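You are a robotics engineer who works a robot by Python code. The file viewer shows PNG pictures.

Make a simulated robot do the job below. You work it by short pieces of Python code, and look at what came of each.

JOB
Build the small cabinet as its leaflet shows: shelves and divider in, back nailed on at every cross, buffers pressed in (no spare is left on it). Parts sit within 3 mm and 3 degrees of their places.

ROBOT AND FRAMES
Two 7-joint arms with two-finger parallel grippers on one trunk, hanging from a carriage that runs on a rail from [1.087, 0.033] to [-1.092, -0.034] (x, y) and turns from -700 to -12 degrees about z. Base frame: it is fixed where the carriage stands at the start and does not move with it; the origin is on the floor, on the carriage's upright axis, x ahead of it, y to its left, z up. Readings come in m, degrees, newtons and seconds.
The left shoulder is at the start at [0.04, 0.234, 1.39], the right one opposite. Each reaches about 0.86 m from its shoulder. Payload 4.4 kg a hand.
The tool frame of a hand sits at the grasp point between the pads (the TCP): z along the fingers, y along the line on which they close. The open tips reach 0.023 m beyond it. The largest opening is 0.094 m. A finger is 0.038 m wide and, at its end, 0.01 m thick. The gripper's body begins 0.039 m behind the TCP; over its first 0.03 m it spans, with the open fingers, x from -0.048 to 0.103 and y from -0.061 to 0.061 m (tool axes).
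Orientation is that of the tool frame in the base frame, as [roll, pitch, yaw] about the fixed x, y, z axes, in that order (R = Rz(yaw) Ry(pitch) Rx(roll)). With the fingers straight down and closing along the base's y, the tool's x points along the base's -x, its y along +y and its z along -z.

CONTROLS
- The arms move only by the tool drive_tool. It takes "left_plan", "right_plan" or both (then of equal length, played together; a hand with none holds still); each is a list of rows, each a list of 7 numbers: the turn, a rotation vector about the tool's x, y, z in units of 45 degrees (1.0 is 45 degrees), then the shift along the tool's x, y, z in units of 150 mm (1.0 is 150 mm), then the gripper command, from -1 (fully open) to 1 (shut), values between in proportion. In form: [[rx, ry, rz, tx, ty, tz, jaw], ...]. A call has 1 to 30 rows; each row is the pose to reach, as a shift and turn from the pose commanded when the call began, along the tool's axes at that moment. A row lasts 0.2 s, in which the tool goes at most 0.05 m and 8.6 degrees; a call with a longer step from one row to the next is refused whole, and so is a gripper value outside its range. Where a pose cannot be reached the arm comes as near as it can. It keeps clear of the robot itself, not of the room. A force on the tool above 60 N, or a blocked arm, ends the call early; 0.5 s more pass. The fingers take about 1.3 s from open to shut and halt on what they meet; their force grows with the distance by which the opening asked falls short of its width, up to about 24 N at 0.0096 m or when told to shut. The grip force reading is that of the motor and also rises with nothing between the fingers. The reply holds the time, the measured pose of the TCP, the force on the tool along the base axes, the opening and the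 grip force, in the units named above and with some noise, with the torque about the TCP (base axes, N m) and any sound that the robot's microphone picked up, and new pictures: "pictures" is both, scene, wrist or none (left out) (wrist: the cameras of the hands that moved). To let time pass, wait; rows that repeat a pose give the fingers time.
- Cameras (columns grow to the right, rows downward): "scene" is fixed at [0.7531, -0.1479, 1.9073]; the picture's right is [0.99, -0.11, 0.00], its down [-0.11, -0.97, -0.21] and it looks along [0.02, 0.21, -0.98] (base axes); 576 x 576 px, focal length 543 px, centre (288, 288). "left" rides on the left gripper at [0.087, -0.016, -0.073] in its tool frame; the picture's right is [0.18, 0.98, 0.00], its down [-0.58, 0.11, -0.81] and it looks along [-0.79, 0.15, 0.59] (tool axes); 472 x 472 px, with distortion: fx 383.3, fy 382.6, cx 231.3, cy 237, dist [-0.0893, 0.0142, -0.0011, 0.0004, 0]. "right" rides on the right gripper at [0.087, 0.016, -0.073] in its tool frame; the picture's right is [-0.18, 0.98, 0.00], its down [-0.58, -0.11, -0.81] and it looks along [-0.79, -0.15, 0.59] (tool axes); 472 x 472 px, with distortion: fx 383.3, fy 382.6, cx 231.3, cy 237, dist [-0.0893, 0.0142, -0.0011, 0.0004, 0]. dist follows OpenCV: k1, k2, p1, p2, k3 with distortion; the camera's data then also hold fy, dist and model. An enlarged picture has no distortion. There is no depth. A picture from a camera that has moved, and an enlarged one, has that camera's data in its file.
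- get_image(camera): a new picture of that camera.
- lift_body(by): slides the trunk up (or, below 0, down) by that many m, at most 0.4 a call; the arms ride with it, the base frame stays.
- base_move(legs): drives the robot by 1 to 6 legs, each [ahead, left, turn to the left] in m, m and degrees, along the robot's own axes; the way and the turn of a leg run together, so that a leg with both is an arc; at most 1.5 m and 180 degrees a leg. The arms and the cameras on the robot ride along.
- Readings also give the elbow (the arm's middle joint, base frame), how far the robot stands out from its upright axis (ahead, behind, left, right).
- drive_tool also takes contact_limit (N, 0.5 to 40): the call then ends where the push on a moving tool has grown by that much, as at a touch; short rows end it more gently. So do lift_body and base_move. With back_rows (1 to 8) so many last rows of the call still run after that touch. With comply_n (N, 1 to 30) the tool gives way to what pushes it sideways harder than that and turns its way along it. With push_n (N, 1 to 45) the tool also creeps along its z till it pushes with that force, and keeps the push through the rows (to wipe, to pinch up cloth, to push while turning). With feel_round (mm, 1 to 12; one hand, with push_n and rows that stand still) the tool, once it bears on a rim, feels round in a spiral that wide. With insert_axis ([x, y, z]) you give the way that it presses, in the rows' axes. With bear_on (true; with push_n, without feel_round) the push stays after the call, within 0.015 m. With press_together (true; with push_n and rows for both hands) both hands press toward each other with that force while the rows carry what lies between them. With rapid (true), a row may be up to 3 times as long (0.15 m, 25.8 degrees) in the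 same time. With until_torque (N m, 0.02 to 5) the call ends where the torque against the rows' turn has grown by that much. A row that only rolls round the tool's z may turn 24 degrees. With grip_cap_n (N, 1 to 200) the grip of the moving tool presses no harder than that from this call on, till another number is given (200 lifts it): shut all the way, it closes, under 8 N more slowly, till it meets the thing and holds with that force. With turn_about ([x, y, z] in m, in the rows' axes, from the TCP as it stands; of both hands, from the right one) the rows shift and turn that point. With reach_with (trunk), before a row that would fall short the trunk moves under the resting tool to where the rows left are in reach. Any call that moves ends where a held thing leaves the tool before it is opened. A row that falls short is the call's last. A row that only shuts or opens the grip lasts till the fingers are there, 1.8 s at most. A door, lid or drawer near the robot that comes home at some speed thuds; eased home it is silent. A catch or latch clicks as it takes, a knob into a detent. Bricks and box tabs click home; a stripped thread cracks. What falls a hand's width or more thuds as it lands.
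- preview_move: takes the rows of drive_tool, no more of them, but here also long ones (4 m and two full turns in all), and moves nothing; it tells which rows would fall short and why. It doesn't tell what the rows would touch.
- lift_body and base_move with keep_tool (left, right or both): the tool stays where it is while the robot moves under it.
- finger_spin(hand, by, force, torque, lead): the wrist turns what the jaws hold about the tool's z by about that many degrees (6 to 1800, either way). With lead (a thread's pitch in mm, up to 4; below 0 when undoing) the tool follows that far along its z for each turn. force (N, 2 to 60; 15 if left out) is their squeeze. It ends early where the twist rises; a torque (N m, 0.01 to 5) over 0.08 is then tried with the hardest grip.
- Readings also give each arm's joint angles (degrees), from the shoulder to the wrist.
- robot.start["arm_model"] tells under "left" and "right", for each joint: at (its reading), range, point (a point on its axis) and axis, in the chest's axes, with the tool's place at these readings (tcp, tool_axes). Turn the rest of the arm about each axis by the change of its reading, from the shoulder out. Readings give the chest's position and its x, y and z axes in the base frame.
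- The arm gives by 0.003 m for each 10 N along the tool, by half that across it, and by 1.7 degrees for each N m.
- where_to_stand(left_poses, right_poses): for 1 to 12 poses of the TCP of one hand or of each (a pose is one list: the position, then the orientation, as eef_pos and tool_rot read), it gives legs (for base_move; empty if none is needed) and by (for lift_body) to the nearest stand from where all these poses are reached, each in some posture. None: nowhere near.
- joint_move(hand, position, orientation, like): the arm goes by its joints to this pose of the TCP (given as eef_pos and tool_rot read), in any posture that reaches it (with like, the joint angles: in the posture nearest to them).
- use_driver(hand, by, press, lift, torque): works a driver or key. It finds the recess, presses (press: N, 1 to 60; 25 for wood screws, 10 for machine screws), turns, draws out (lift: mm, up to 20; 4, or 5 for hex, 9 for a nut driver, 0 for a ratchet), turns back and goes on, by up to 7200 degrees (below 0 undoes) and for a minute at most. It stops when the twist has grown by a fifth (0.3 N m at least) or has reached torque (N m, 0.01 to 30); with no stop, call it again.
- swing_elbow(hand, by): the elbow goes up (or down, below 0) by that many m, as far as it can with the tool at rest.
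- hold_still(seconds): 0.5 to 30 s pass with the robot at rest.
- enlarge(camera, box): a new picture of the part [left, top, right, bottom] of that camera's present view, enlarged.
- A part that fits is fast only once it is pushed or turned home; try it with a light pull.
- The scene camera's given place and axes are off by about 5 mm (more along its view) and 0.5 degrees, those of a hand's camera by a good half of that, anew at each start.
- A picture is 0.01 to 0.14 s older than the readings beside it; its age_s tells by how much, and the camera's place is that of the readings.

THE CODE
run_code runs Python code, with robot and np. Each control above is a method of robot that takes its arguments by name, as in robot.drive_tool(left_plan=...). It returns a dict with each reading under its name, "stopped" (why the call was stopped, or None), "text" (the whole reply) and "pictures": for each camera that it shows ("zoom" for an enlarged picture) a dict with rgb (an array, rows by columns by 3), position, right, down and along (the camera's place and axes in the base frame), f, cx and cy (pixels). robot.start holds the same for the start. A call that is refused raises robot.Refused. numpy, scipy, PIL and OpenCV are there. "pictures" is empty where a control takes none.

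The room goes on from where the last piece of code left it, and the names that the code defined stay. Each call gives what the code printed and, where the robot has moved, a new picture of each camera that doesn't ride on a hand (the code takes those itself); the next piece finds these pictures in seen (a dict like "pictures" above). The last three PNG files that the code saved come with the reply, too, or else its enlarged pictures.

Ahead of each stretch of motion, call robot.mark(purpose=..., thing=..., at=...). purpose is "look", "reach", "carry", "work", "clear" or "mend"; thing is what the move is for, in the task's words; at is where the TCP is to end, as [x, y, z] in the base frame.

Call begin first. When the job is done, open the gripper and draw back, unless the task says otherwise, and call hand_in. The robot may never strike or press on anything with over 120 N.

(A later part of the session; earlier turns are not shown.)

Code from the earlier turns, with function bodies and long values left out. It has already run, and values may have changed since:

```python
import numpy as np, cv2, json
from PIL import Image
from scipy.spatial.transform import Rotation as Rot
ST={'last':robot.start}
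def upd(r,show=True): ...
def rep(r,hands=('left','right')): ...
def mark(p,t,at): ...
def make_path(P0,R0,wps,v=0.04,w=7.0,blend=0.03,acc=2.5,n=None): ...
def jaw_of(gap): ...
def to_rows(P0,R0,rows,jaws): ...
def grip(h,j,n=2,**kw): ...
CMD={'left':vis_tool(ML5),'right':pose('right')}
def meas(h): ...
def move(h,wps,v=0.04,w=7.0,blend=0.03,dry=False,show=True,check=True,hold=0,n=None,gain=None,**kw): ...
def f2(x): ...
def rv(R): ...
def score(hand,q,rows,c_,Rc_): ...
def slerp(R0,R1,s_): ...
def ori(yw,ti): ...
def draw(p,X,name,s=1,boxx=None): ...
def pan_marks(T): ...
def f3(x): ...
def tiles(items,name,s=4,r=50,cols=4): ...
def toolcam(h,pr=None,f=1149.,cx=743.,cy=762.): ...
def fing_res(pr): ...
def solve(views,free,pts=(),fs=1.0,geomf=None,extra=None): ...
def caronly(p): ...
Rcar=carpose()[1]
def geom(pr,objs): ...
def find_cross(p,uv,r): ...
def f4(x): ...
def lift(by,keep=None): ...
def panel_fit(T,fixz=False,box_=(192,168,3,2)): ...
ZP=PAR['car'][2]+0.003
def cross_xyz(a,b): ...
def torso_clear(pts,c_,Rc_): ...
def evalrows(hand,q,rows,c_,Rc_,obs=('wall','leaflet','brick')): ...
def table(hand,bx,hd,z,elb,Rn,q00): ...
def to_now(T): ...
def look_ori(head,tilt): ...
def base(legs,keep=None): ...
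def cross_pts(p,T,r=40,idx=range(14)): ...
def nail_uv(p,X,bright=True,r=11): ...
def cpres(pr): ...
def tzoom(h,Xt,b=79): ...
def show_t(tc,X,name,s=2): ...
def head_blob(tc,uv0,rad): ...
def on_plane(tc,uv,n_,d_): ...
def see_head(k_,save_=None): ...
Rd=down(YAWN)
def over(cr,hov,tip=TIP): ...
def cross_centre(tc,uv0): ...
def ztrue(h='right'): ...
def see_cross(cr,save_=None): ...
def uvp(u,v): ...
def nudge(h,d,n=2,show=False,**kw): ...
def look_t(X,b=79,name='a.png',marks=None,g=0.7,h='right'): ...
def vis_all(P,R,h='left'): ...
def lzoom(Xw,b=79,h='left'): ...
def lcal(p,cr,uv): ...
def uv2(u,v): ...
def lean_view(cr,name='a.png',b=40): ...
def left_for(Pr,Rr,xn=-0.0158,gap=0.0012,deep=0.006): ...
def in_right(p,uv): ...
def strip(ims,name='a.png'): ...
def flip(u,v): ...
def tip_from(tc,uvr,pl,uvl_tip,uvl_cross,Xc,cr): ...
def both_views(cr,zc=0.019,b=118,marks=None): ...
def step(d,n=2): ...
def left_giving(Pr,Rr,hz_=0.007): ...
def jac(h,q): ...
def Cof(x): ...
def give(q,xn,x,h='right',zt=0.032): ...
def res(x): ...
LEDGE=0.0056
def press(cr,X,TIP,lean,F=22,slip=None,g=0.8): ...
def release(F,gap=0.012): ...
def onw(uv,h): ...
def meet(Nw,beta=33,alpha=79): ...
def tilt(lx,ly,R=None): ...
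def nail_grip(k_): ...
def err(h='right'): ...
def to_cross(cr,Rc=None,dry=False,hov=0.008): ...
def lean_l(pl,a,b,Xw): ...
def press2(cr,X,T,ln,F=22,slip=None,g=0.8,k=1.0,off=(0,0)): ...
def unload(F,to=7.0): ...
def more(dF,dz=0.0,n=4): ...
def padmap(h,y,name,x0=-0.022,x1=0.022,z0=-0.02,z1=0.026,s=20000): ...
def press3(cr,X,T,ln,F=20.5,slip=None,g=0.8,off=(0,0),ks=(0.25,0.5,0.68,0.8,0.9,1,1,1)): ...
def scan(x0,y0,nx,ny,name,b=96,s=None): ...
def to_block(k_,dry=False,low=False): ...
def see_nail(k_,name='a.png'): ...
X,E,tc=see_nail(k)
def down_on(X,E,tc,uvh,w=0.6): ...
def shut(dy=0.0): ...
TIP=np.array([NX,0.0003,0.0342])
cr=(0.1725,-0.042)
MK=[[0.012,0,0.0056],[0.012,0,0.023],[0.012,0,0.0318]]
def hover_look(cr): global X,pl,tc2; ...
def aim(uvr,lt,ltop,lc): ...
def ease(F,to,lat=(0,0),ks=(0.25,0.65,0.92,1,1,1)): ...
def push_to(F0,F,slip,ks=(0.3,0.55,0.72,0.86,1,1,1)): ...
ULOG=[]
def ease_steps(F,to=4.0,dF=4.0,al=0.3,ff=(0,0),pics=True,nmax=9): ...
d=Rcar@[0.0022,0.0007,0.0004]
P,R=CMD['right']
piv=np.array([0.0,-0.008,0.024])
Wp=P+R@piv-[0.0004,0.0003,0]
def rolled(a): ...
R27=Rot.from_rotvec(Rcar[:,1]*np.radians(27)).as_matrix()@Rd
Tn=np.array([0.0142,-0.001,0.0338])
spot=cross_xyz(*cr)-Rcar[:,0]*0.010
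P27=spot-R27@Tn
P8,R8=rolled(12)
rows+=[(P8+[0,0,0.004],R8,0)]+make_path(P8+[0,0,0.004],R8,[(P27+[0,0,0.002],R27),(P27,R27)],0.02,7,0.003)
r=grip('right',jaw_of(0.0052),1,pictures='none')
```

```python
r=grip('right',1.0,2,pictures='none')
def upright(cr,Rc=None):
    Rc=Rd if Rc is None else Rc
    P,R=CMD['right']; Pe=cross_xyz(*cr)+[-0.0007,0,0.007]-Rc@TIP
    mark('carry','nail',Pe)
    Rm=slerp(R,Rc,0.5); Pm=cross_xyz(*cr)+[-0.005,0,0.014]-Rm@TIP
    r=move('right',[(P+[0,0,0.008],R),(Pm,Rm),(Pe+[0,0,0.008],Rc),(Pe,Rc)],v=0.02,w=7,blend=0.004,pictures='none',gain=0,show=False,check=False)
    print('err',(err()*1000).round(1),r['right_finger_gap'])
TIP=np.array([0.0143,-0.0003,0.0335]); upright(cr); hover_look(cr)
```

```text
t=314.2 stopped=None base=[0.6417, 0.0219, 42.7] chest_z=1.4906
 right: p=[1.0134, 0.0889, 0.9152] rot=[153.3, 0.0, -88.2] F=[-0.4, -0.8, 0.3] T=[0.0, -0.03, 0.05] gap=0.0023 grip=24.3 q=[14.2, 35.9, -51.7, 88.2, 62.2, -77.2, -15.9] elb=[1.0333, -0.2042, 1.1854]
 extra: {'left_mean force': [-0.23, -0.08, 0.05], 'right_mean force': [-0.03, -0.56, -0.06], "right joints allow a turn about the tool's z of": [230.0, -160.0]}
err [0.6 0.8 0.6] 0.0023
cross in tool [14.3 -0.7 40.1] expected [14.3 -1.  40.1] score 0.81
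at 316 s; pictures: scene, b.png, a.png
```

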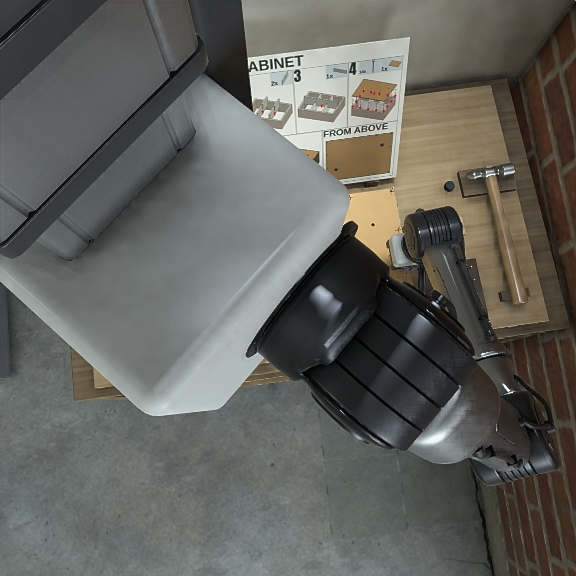

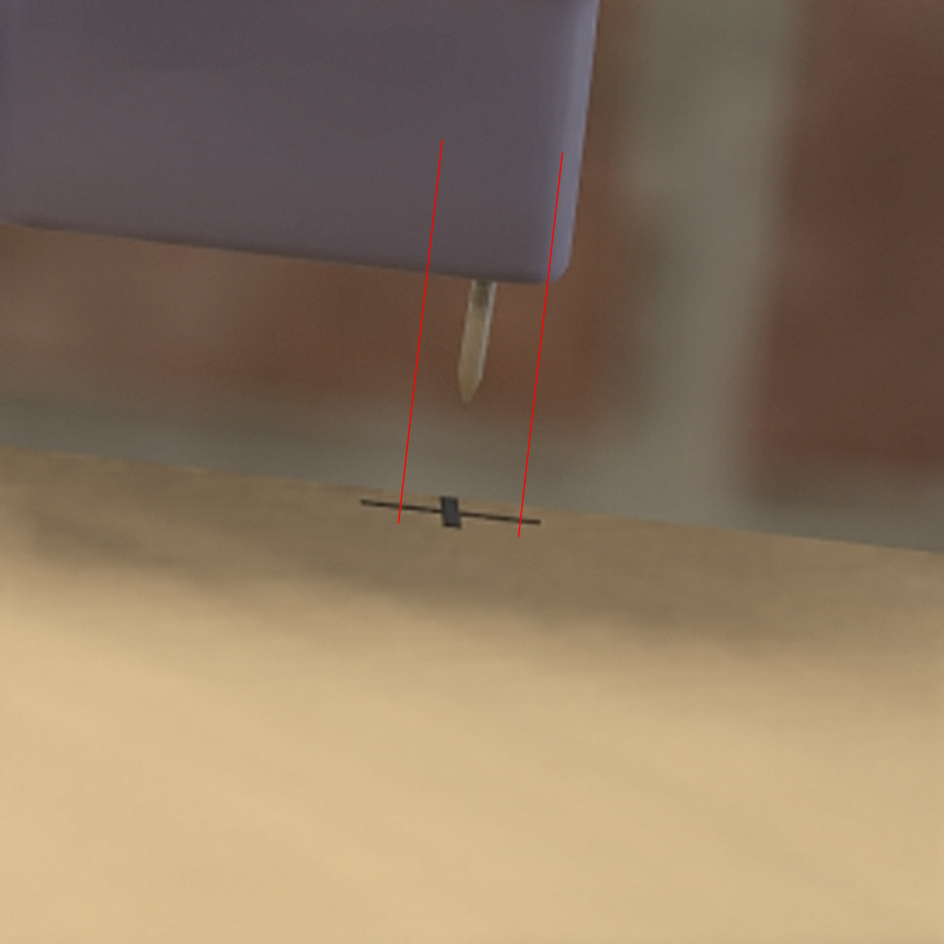

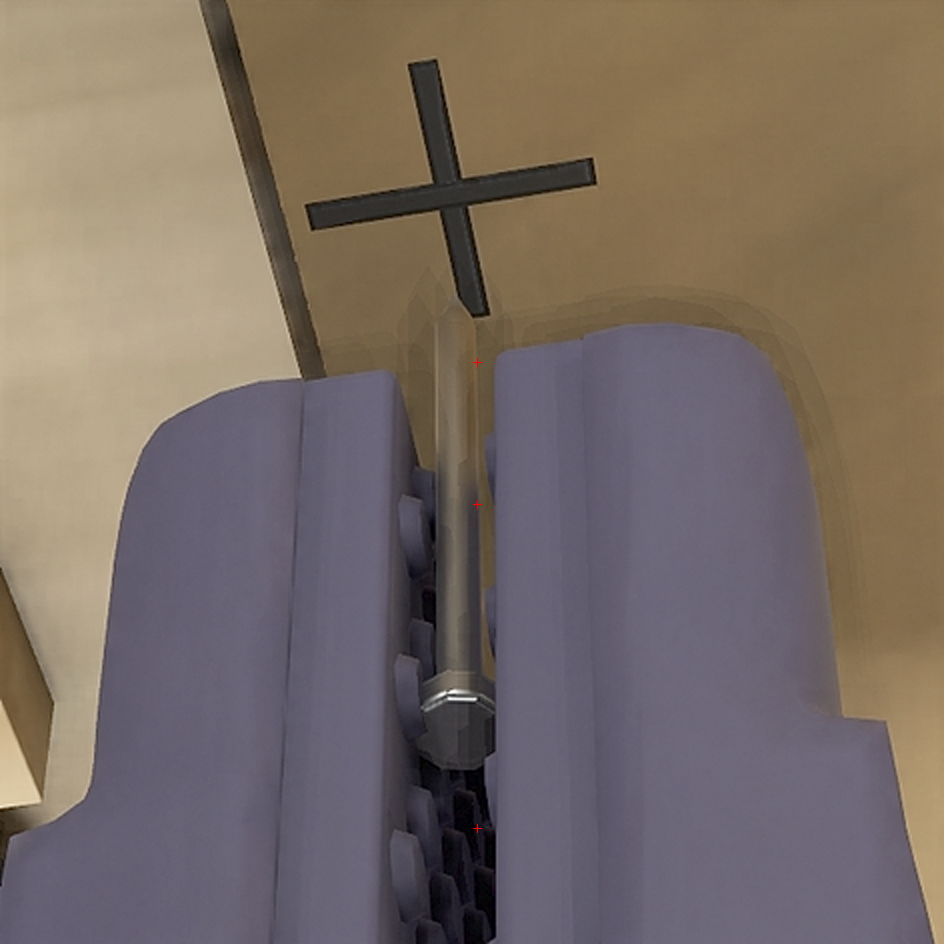

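```python
T_,lx=aim((455,297),(465,405),(483,282),(451,512))
r=press3(cr,X,T_,(lx*0.6,np.radians(-0.5)),F=29,ks=(0.22,0.42,0.56,0.68,0.8,0.92,1,1,1))
ims=[both_views(cr,marks=MK)]
def more2(F,to,al=0.2,n=2):
    P,R=CMD['right']; e=R.T@(-ST['gv']*(to-F[2])*1.15+np.r_[al*F[0],al*F[1],0]*0.001)
    r=robot.drive_tool(right_plan=[[0,0,0,*(e*k/0.15),1] for k in list(np.arange(1,n+1)/n)+[1,1]],pictures='none'); upd(r,False); CMD['right']=(P+R@e,R)
    print('more',(R@e*1000).round(1),'F',r['right_mean force'],'T',r['right_wrist_torque'],'p',r['right_eef_pos'],r['stopped']); return r
F=r['right_mean force']
if F[2]>20:
    r=more2(F,35); ims.append(both_views(cr,marks=MK))
strip(ims)
```

```text
tip [14.4  -0.46 32.79] cross [14.27 -0.72 40.09] lean -1.8
press [ 0.2  0.1 -7.3] 12.0 tilt [-1.1  0.5  0. ] F [-0.05, -2.68, 15.66] T [-0.28, -0.06, -0.05] p [1.0079, 0.085, 0.9111] None {}
at 319 s; pictures: scene, a.png
```

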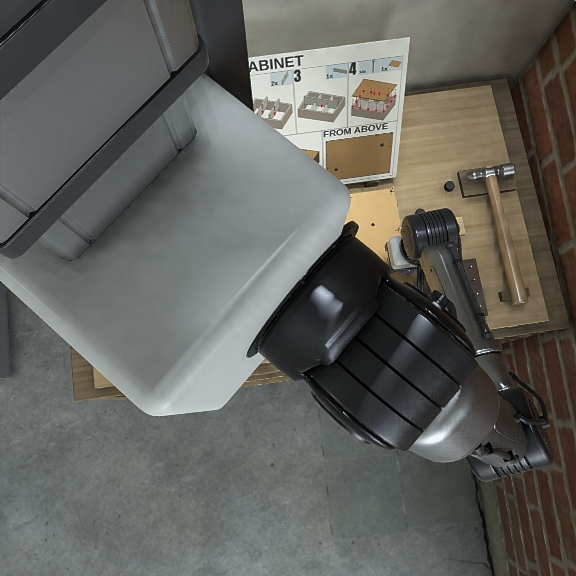

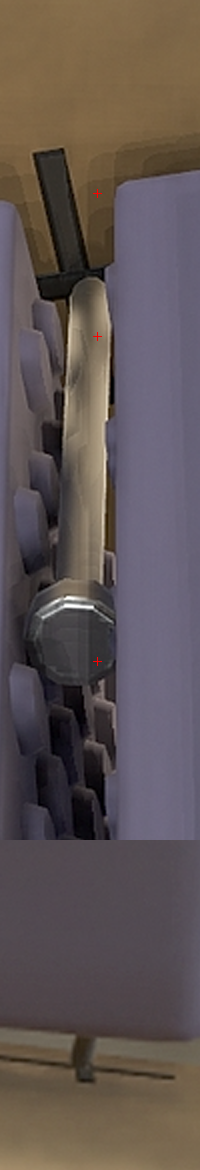

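```python
tc2=look_t([0.014,0,0.014],100,'a.png',marks=[[0.017,0,0.0015],[0.0186,0,0.0015],[0.0118,0,0.026]]); pl=lean_view(cr,'b.png',30)
```

```text
at 319 s; pictures: a.png, b.png
```

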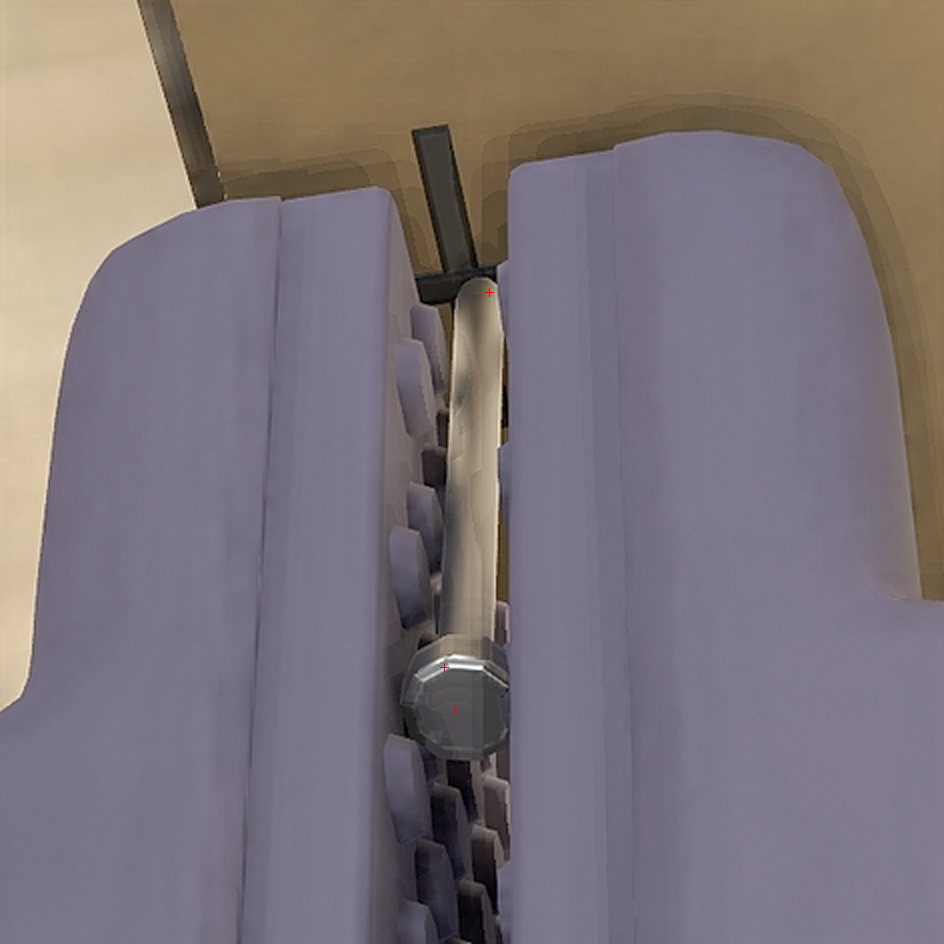

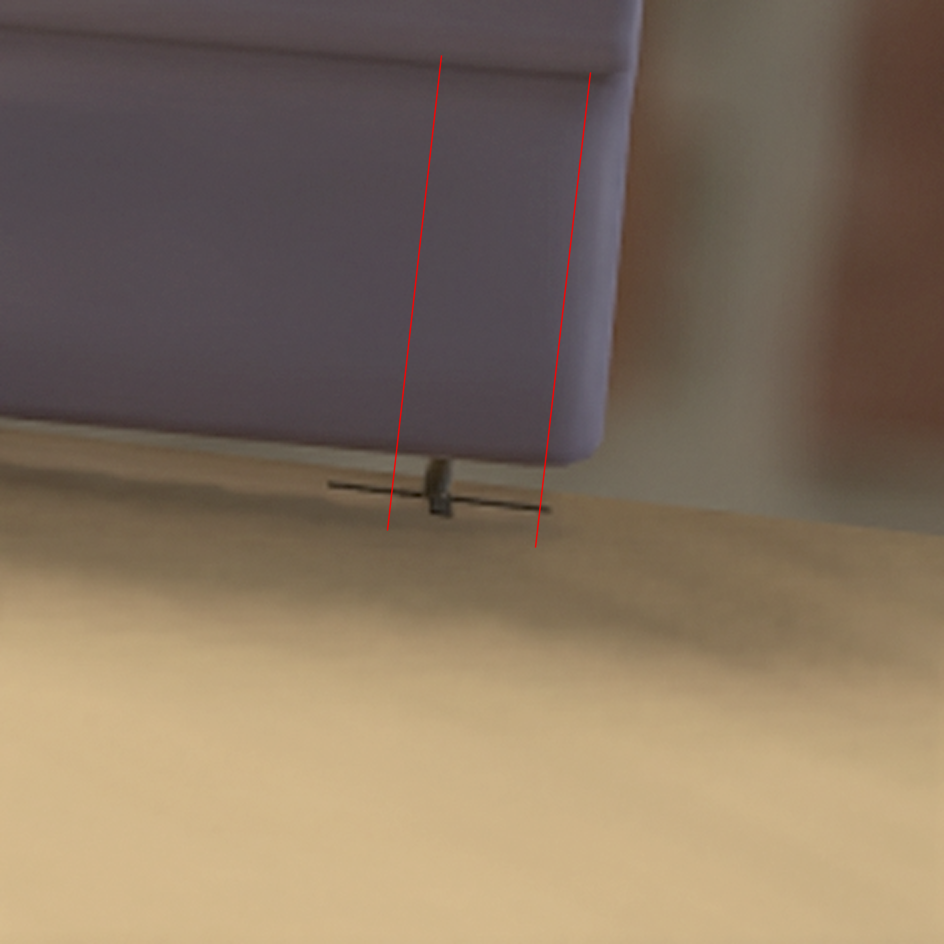

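```python
P,R=CMD['right']; mark('mend','nail',P+[0,0.003,0.006])
d=np.array([0.0007,0.0032,0.0028])
r=move('right',[(P+d,R)],n=2,hold=2,check=False,gain=0,show=False,pictures='none'); print(r['right_mean force'],r['right_eef_pos'])
ims.append(both_views(cr,marks=MK)); strip(ims)
```

```text
[0.26, -2.04, 7.85] [1.0079, 0.0885, 0.9111]
at 320 s; pictures: scene, a.png
```

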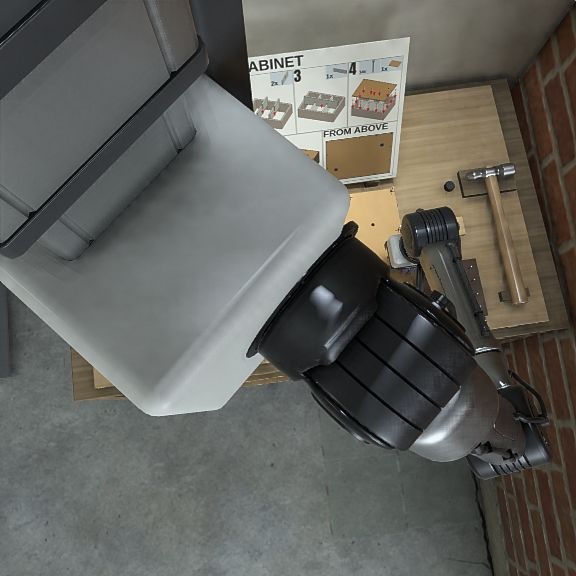

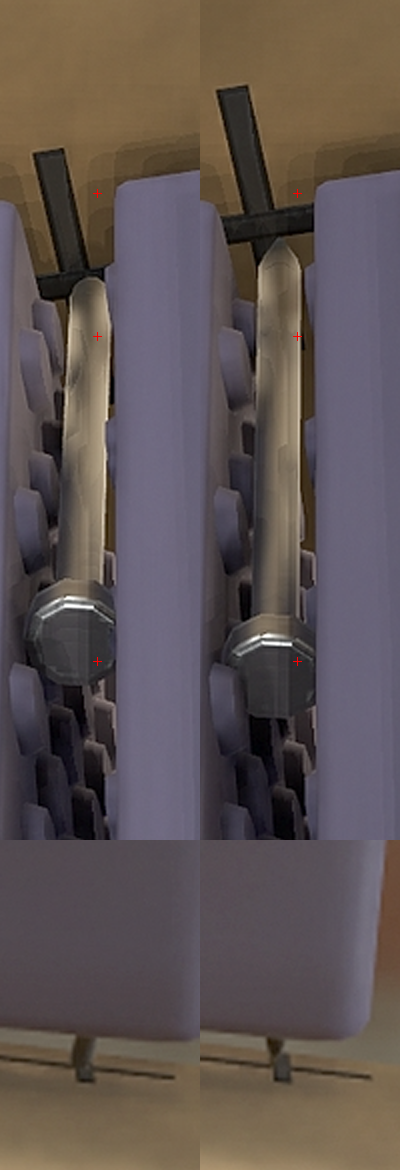

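```python
Pm=np.mean([x[0] for x in meas('right')],0); P,R=CMD['right']
R27=Rot.from_rotvec(Rcar[:,1]*np.radians(23)).as_matrix()@Rot.from_rotvec(Rcar[:,0]*np.radians(-7.2)).as_matrix()@Rd
Tn=np.array([0.013,-0.001,0.0358]); spot=cross_xyz(*cr)-Rcar[:,0]*0.03
P27=spot-R27@Tn
print('corner clearance',min((P27+R27@[x,y,0.024])[2]-ZP for x in(-.019,.019) for y in (-.0125,.0125)))
mark('mend','nail',P27)
r=move('right',[(Pm+[0,0,0.013],R),(P27+[0,0,0.005],R27),(P27,R27)],v=0.02,w=7,blend=0.004,pictures='none',gain=0,show=False,check=False)
print('err',(err()*1000).round(1),r['right_contact_force'])
tc2=look_t([0.012,0,0.016],118,'a.png',marks=MK); p=lzoom(spot+[0,0,0.008],60); Image.fromarray(p['rgb'][::-1,::-1]).save('b.png')
```

```text
corner clearance 0.002591654458569237
err [0.5 0.7 0.4] [0.3, -0.6, -0.8]
at 321 s; pictures: scene, a.png, b.png
```

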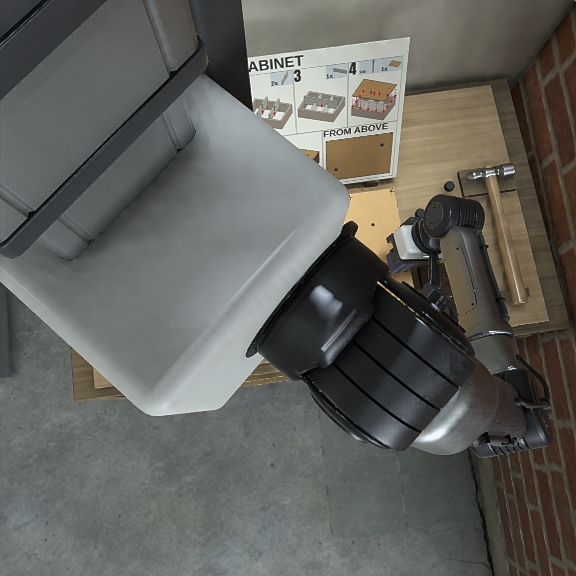

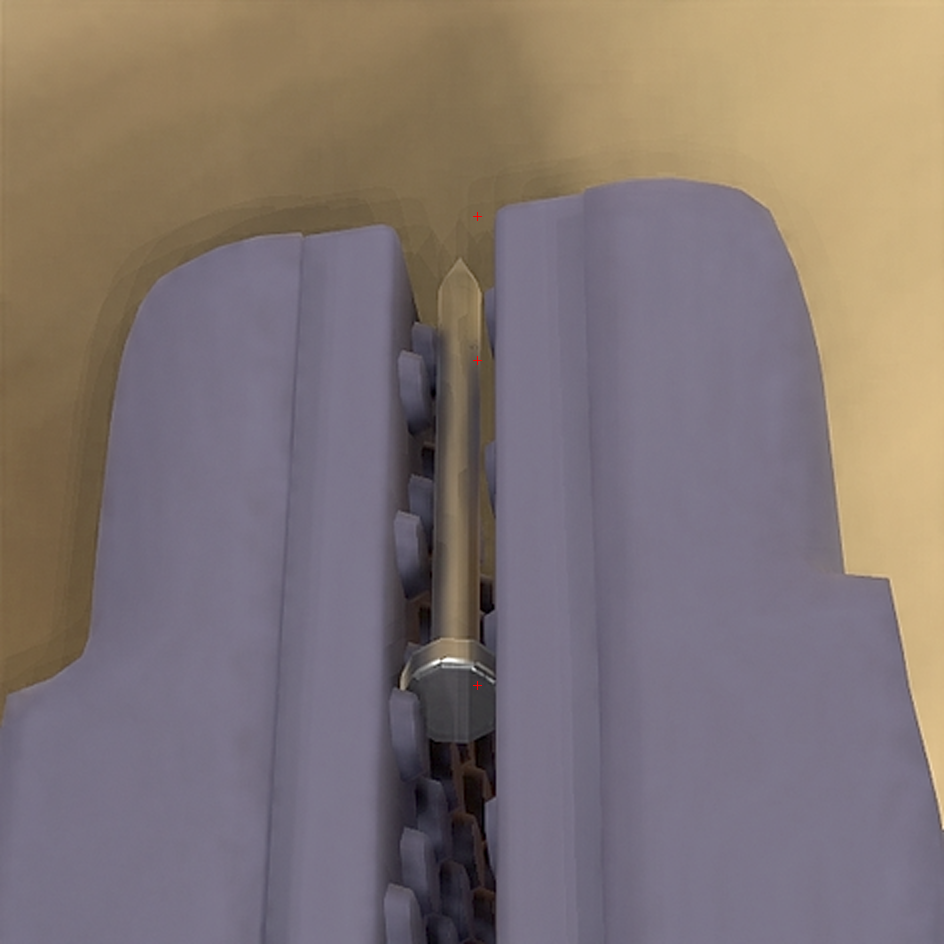

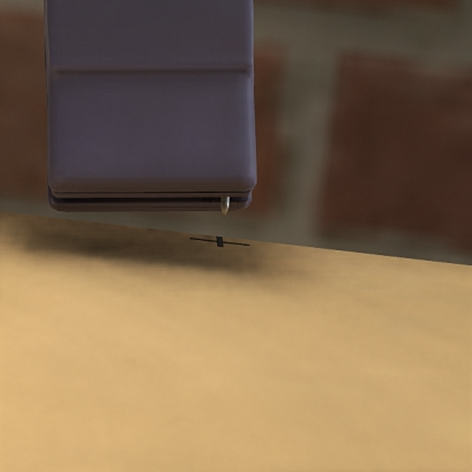

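```python
r=grip('right',jaw_of(0.0052),1,pictures='none')
tc2=look_t([0.012,0,0.02],118,'a.png',marks=MK); p=lzoom(spot+[0,0,0.008],40); Image.fromarray(p['rgb'][::-1,::-1]).save('b.png')
```

```text
t=322.0 stopped=None base=[0.6417, 0.0219, 42.7] chest_z=1.4906
 right: p=[0.9925, 0.0898, 0.9169] rot=[157.0, -6.5, -85.4] F=[0.2, -0.4, 0.5] T=[0.01, 0.0, 0.0] gap=0.0044 grip=0.0 q=[15.0, 33.6, -54.8, 90.6, 55.1, -83.4, -9.3] elb=[1.0294, -0.1902, 1.1793]
 extra: {'left_mean force': [-0.32, -0.21, -0.07], 'right_mean force': [-0.11, 0.23, -0.11], "right joints allow a turn about the tool's z of": [230.0, -170.0]}
at 322 s; pictures: scene, a.png, b.png
```

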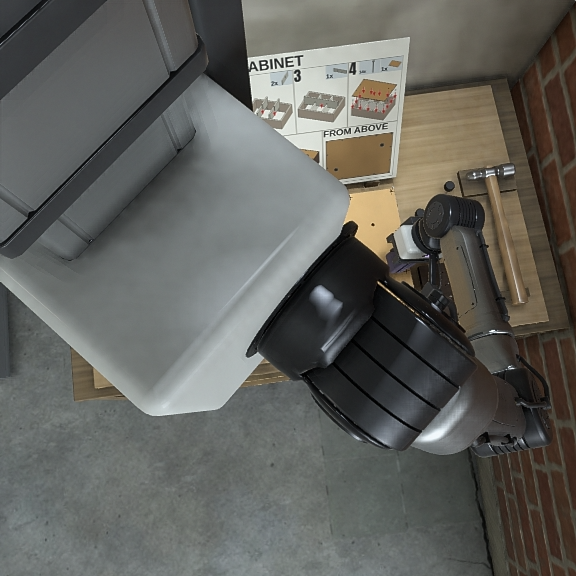

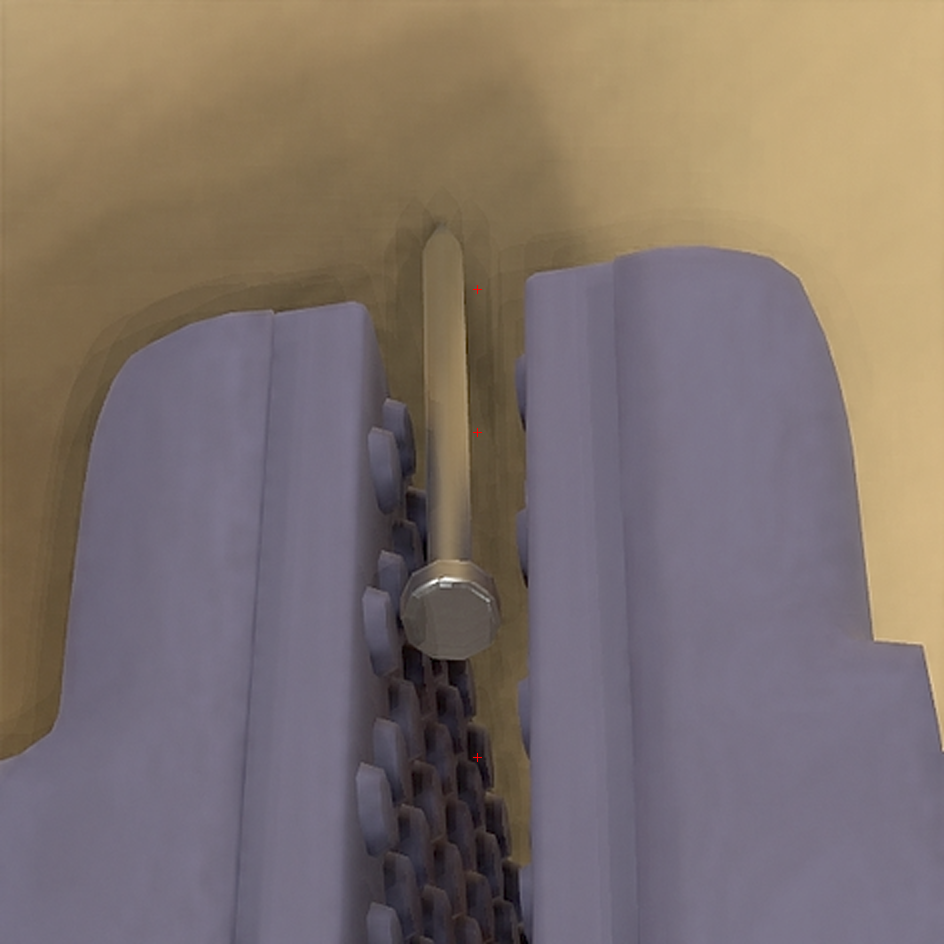

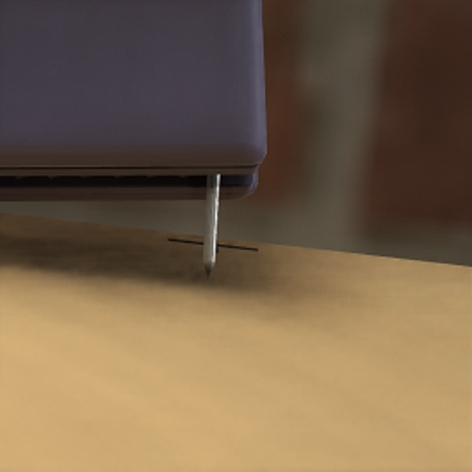

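```python
r=grip('right',1.0,2,pictures='none')
TIP=np.array([0.0127,-0.0003,0.035]); Rc=Rot.from_rotvec(Rcar[:,0]*np.radians(-4)).as_matrix()@Rd
P,R=CMD['right']; Pe=cross_xyz(*cr)+[-0.0007,0,0.006]-Rc@TIP; mark('carry','nail',Pe)
r=move('right',[(P+[0,0,0.009],R),(Pe+[0,0,0.008],Rc),(Pe,Rc)],v=0.02,w=7,blend=0.004,pictures='none',gain=0,show=False,check=False)
print('err',(err()*1000).round(1),r['right_finger_gap']); hover_look(cr)
```

```text
t=322.6 stopped=None base=[0.6417, 0.0219, 42.7] chest_z=1.4906
 right: p=[0.9925, 0.0898, 0.9169] rot=[157.0, -6.5, -85.4] F=[0.2, 0.1, 0.2] T=[0.02, -0.03, 0.01] gap=0.0023 grip=24.2 q=[15.0, 33.6, -54.8, 90.6, 55.1, -83.4, -9.3] elb=[1.0294, -0.1902, 1.1793]
 extra: {'left_mean force': [-0.22, -0.06, 0.05], 'right_mean force': [-0.2, -0.18, 0.18], "right joints allow a turn about the tool's z of": [230.0, -170.0]}
err [ 0.4  1.2 -0.5] 0.0023
cross in tool [12.8 -0.8 41.4] expected [12.3 -1.  41.3] score 0.8
at 324 s; pictures: scene, b.png, a.png
```

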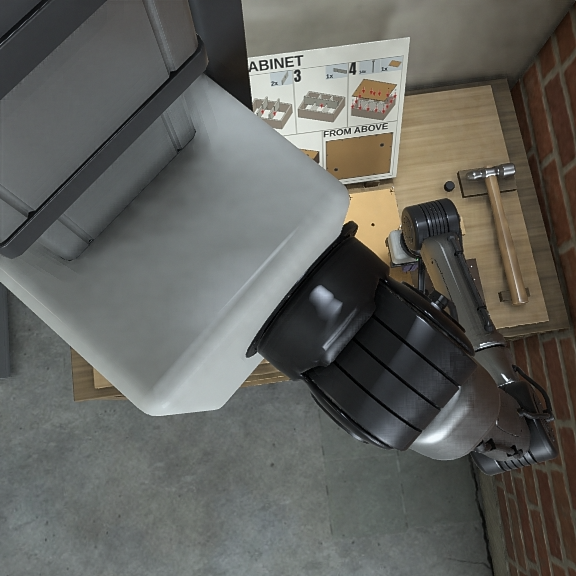

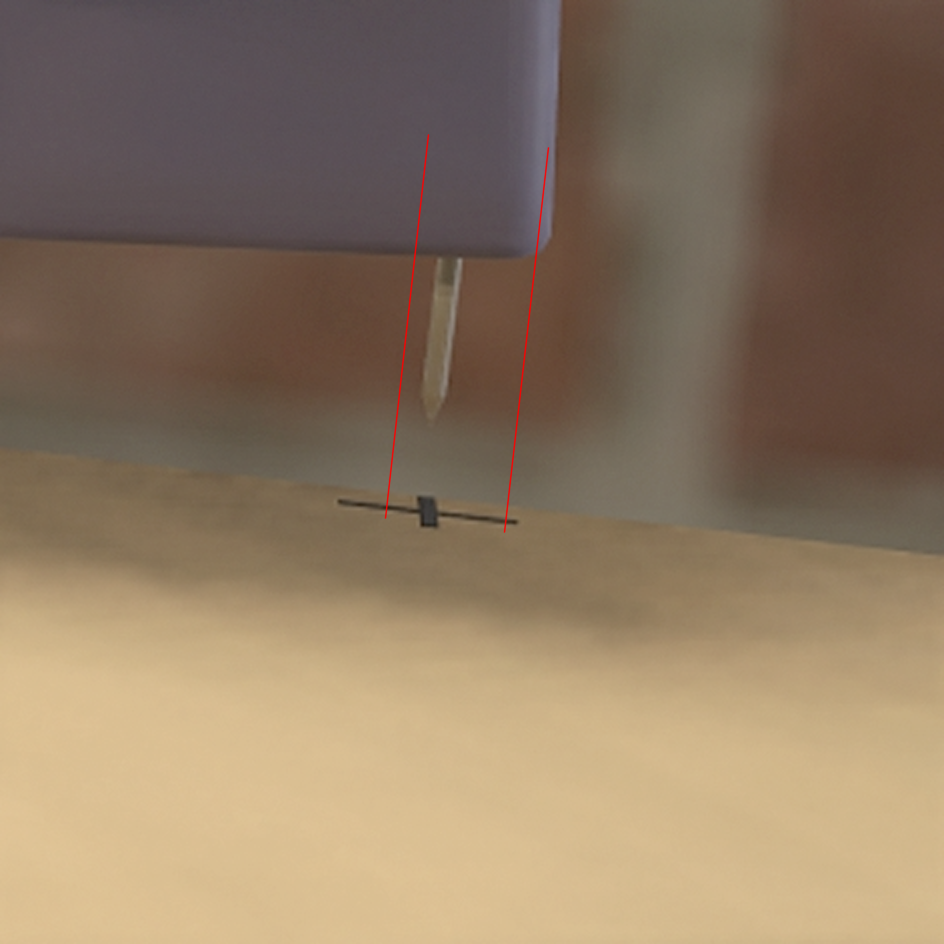

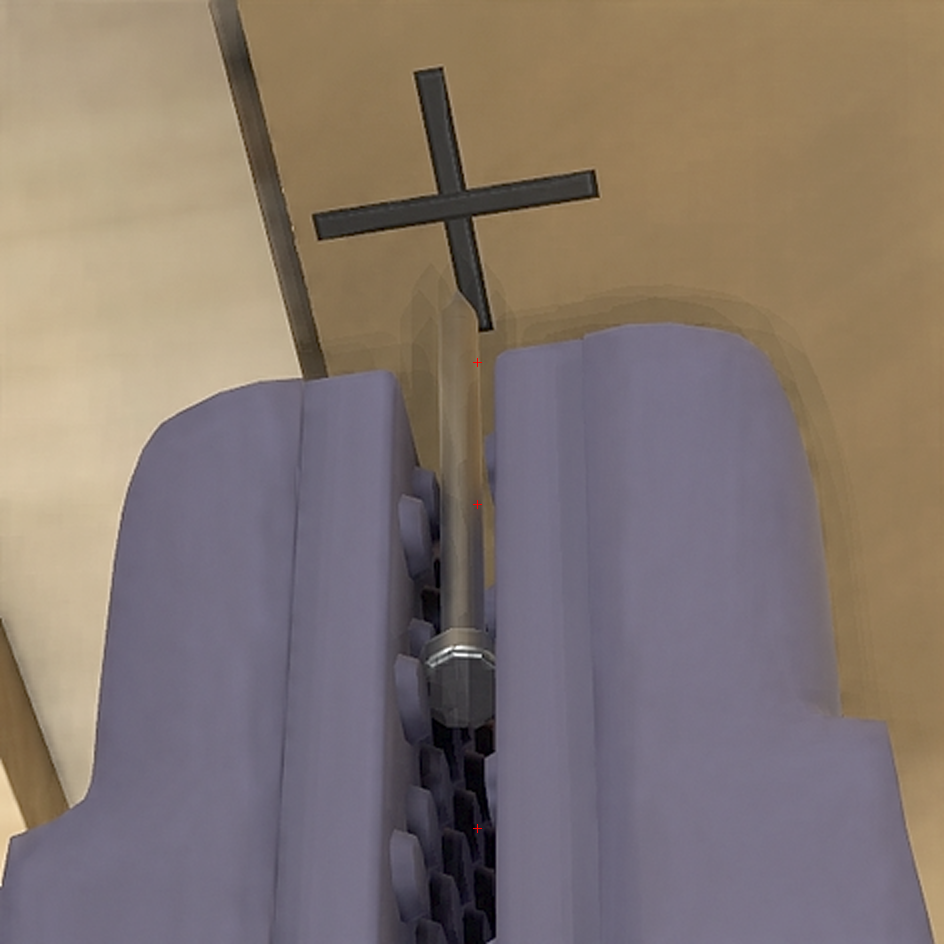

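```python
T_,lx=aim((459,288),(431,421),(450,260),(428,512))
r=press3(cr,X,T_,(lx,np.radians(-0.5)),F=15.5,slip=max(0,T_[2]-0.0262-LEDGE-0.0005),ks=(0.25,0.48,0.66,0.8,0.92,1,1,1))
ims=[both_views(cr,marks=MK)]; strip(ims)
```

```text
tip [12.89 -0.59 35.31] cross [12.83 -0.83 41.39] lean -4.3
press [ 0.2 -0.3 -6.1] 8.9 tilt [-0.3  0.5  0. ] F [0.21, -0.36, 16.04] T [-0.25, 0.02, 0.0] p [1.0091, 0.0877, 0.9173] None {}
at 327 s; pictures: scene, a.png
```

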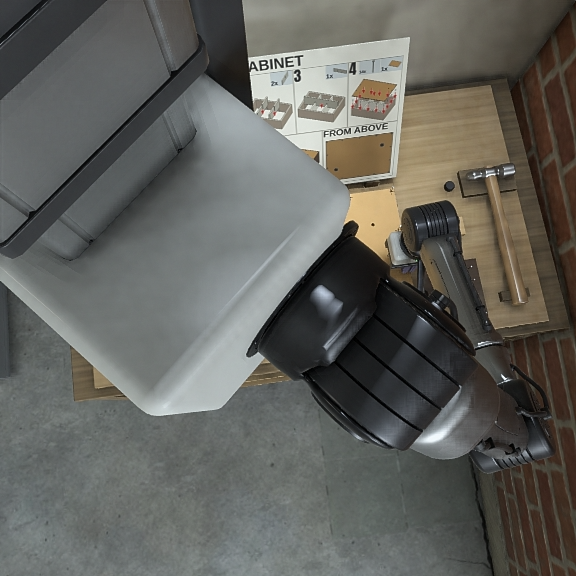

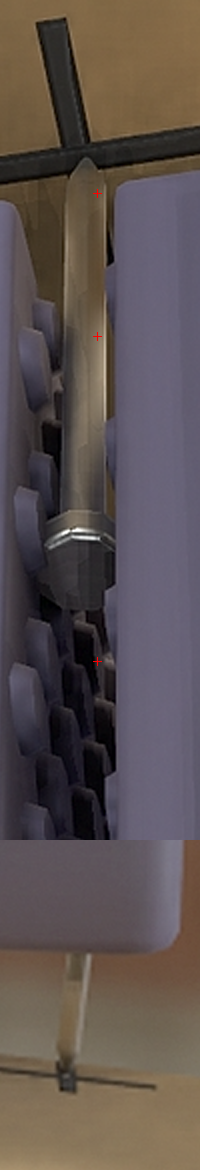

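```python
def ramp(e,rate=0.0008,hold=3):
    """e: world shift; slow ramp, then rest; gives the mean force"""
    P,R=CMD['right']; n=max(1,int(np.ceil(np.linalg.norm(e)/rate))); t=R.T@e
    r=robot.drive_tool(right_plan=[[0,0,0,*(t*k/0.15),1] for k in list(np.arange(1,n+1)/n)+[1]*hold],pictures='none'); upd(r,False); CMD['right']=(P+e,R)
    F=np.array(r['right_mean force']); im=both_views(cr,marks=MK); ims.append(im)
    ULOG.append((cr,e,F,r['right_wrist_torque']))
    print((e*1000).round(2),'F',F,'T',r['right_wrist_torque'],'z',r['right_eef_pos'][2],'head',headv(im),r['stopped'] or ''); return F
def headv(im):
    b=cv2.GaussianBlur(im[430:840,55:112,2].astype(np.float32),(0,0),1.5).mean(1); return int(430+b.argmax())
def load(F,to,extra=0.0,al=0.2):
    return ramp(-ST['gv']*(to-F[2])+np.r_[al*F[0]*0.001,al*F[1]*0.001,-extra])
print(headv(ims[0]))
F=np.array(r['right_mean force']); mark('work','nail',CMD['right'][0]+[0,0,0.004])
F=load(F,18,0.0019); strip(ims)
```

```text
537
[-0.14 -0.35 -2.65] F [ 0.21 -0.38 14.89] T [-0.21, -0.02, 0.02] z 0.9125 head 593
at 328 s; pictures: scene, a.png
```

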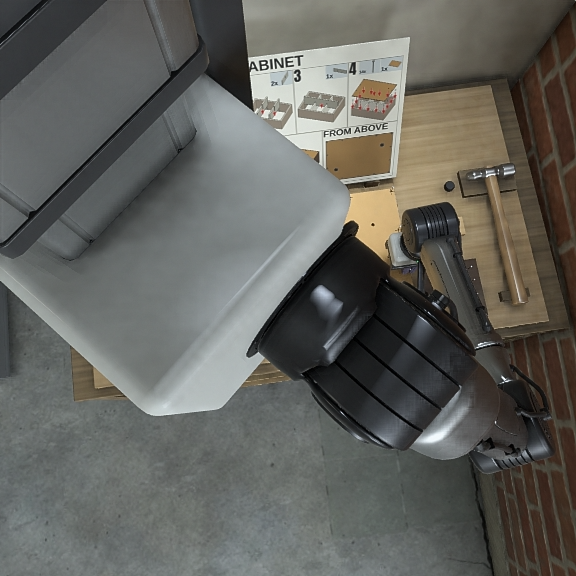

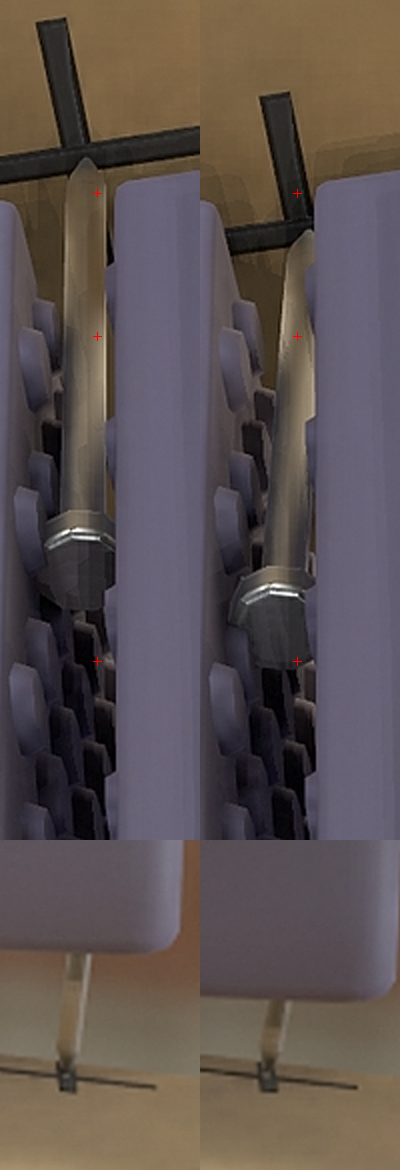

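```python
P,R=CMD['right']; Hd=np.array([0.0153,0,0.002]); W=P+R@Hd
Rn=Rot.from_rotvec(Rcar[:,0]*np.radians(0.7)).as_matrix()@Rd
rows=[]
for k_ in (0.25,0.5,0.75,1,1,1,1):
    Ri=slerp(R,Rn,k_); rows.append((W+np.array([-0.0011,0,-0.0033])*k_-Ri@Hd,Ri,0))
mark('work','nail',rows[-1][0]+[0,0,0.005])
r=robot.drive_tool(right_plan=to_rows(P,R,rows,[1.0]*len(rows)),pictures='none'); upd(r,False); CMD['right']=rows[-1][:2]
F=np.array(r['right_mean force']); print(F,r['right_wrist_torque'],r['right_eef_pos'],r['right_tool_rot'])
ims.append(both_views(cr,marks=MK)); print(headv(ims[-1])); strip(ims)
```

```text
[ 1.95 -1.79 15.53] [-0.24, -0.08, 0.01] [1.009, 0.086, 0.9117] [-179.8, 0.5, -88.1]
654
at 330 s; pictures: scene, a.png
```

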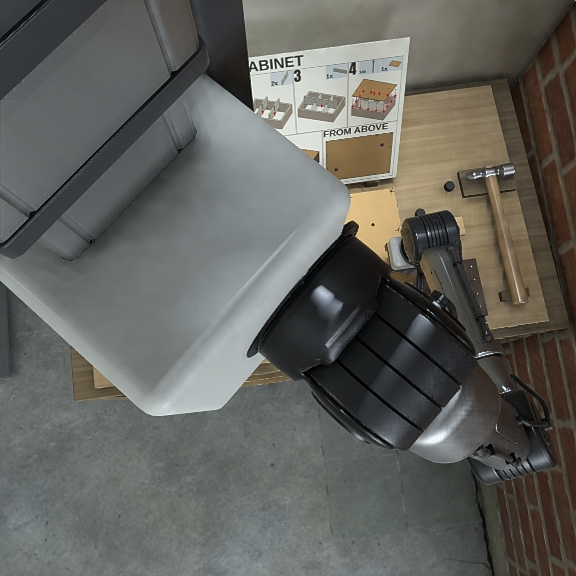

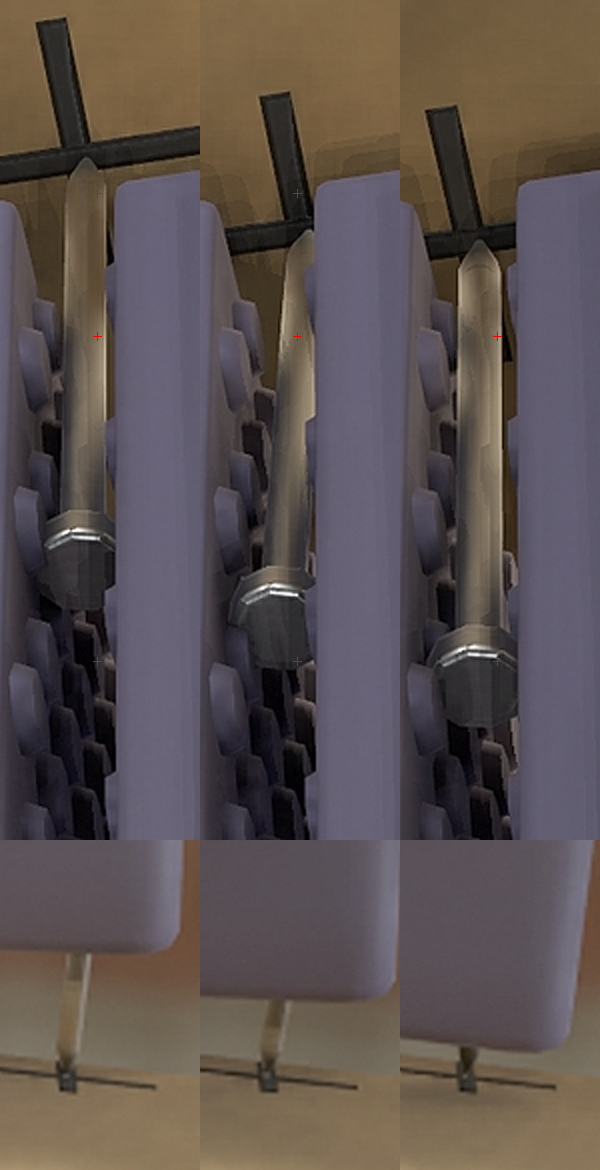

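```python
F=ramp(np.array([0.0005,0.0019,-0.0008])); strip(ims)
```

```text
[ 0.5  1.9 -0.8] F [ 1.57 -0.94 15.09] T [-0.26, -0.03, 0.04] z 0.9115 head 678
at 331 s; pictures: scene, a.png
```

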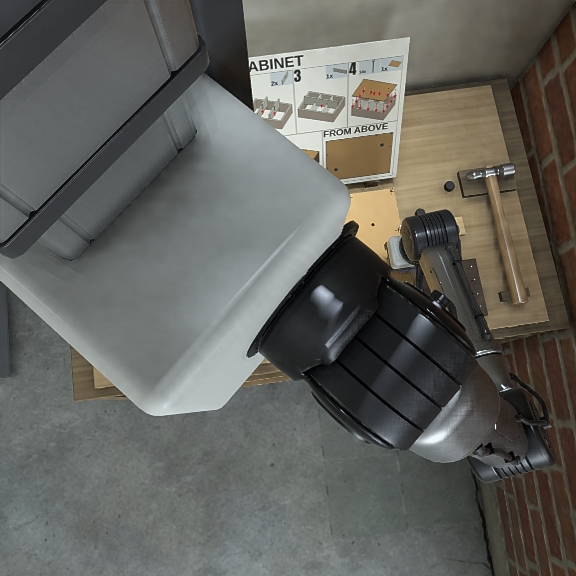

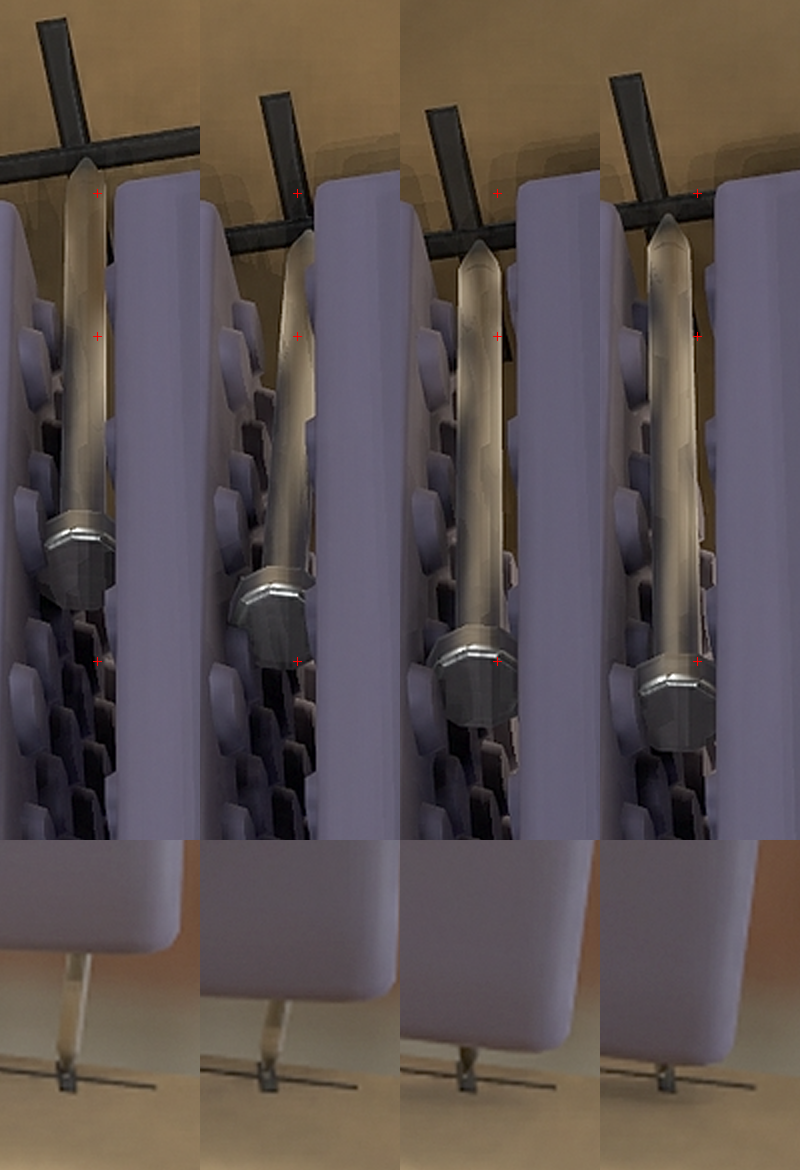

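```python
F=ramp(np.array([0.0005,-0.0003,-0.0016])); strip(ims[2:])
```

```text
[ 0.5 -0.3 -1.6] F [ 0.13  0.94 14.94] T [-0.23, -0.01, 0.0] z 0.9092 head 685
at 332 s; pictures: scene, a.png
```

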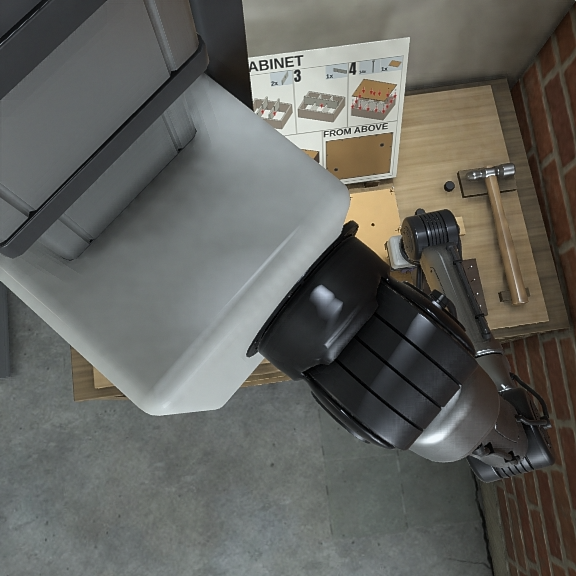

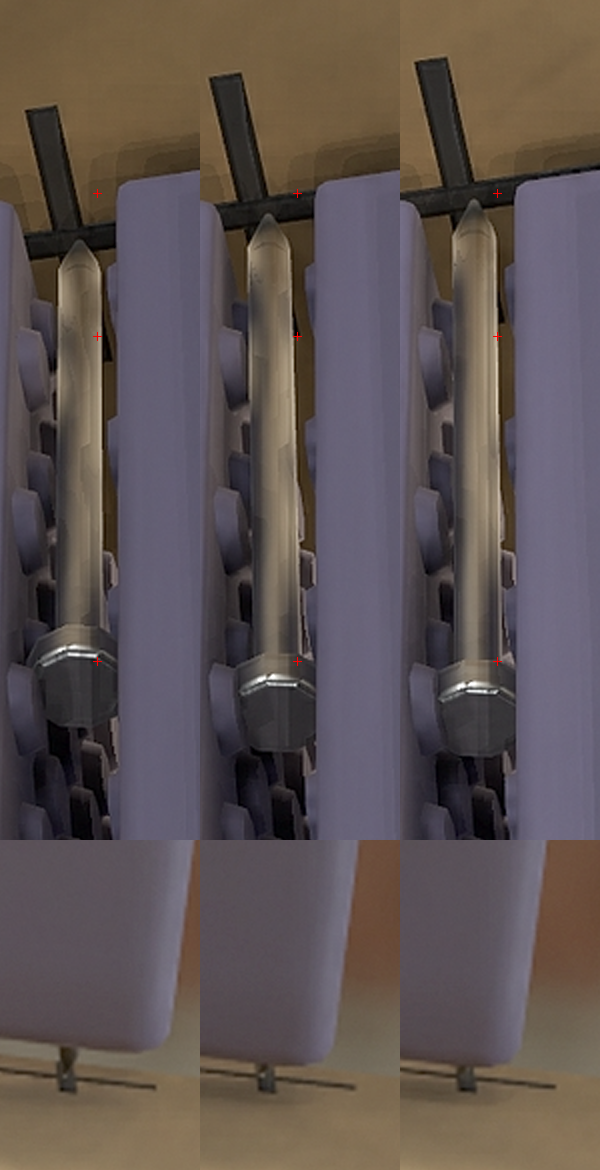

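```python
F=ramp(np.array([-0.0002,-0.0005,-0.0013])); strip(ims[3:])
```

```text
[-0.2 -0.5 -1.3] F [ 0.13 -0.19 16.15] T [-0.27, 0.01, 0.01] z 0.9081 head 724
at 333 s; pictures: scene, a.png
```

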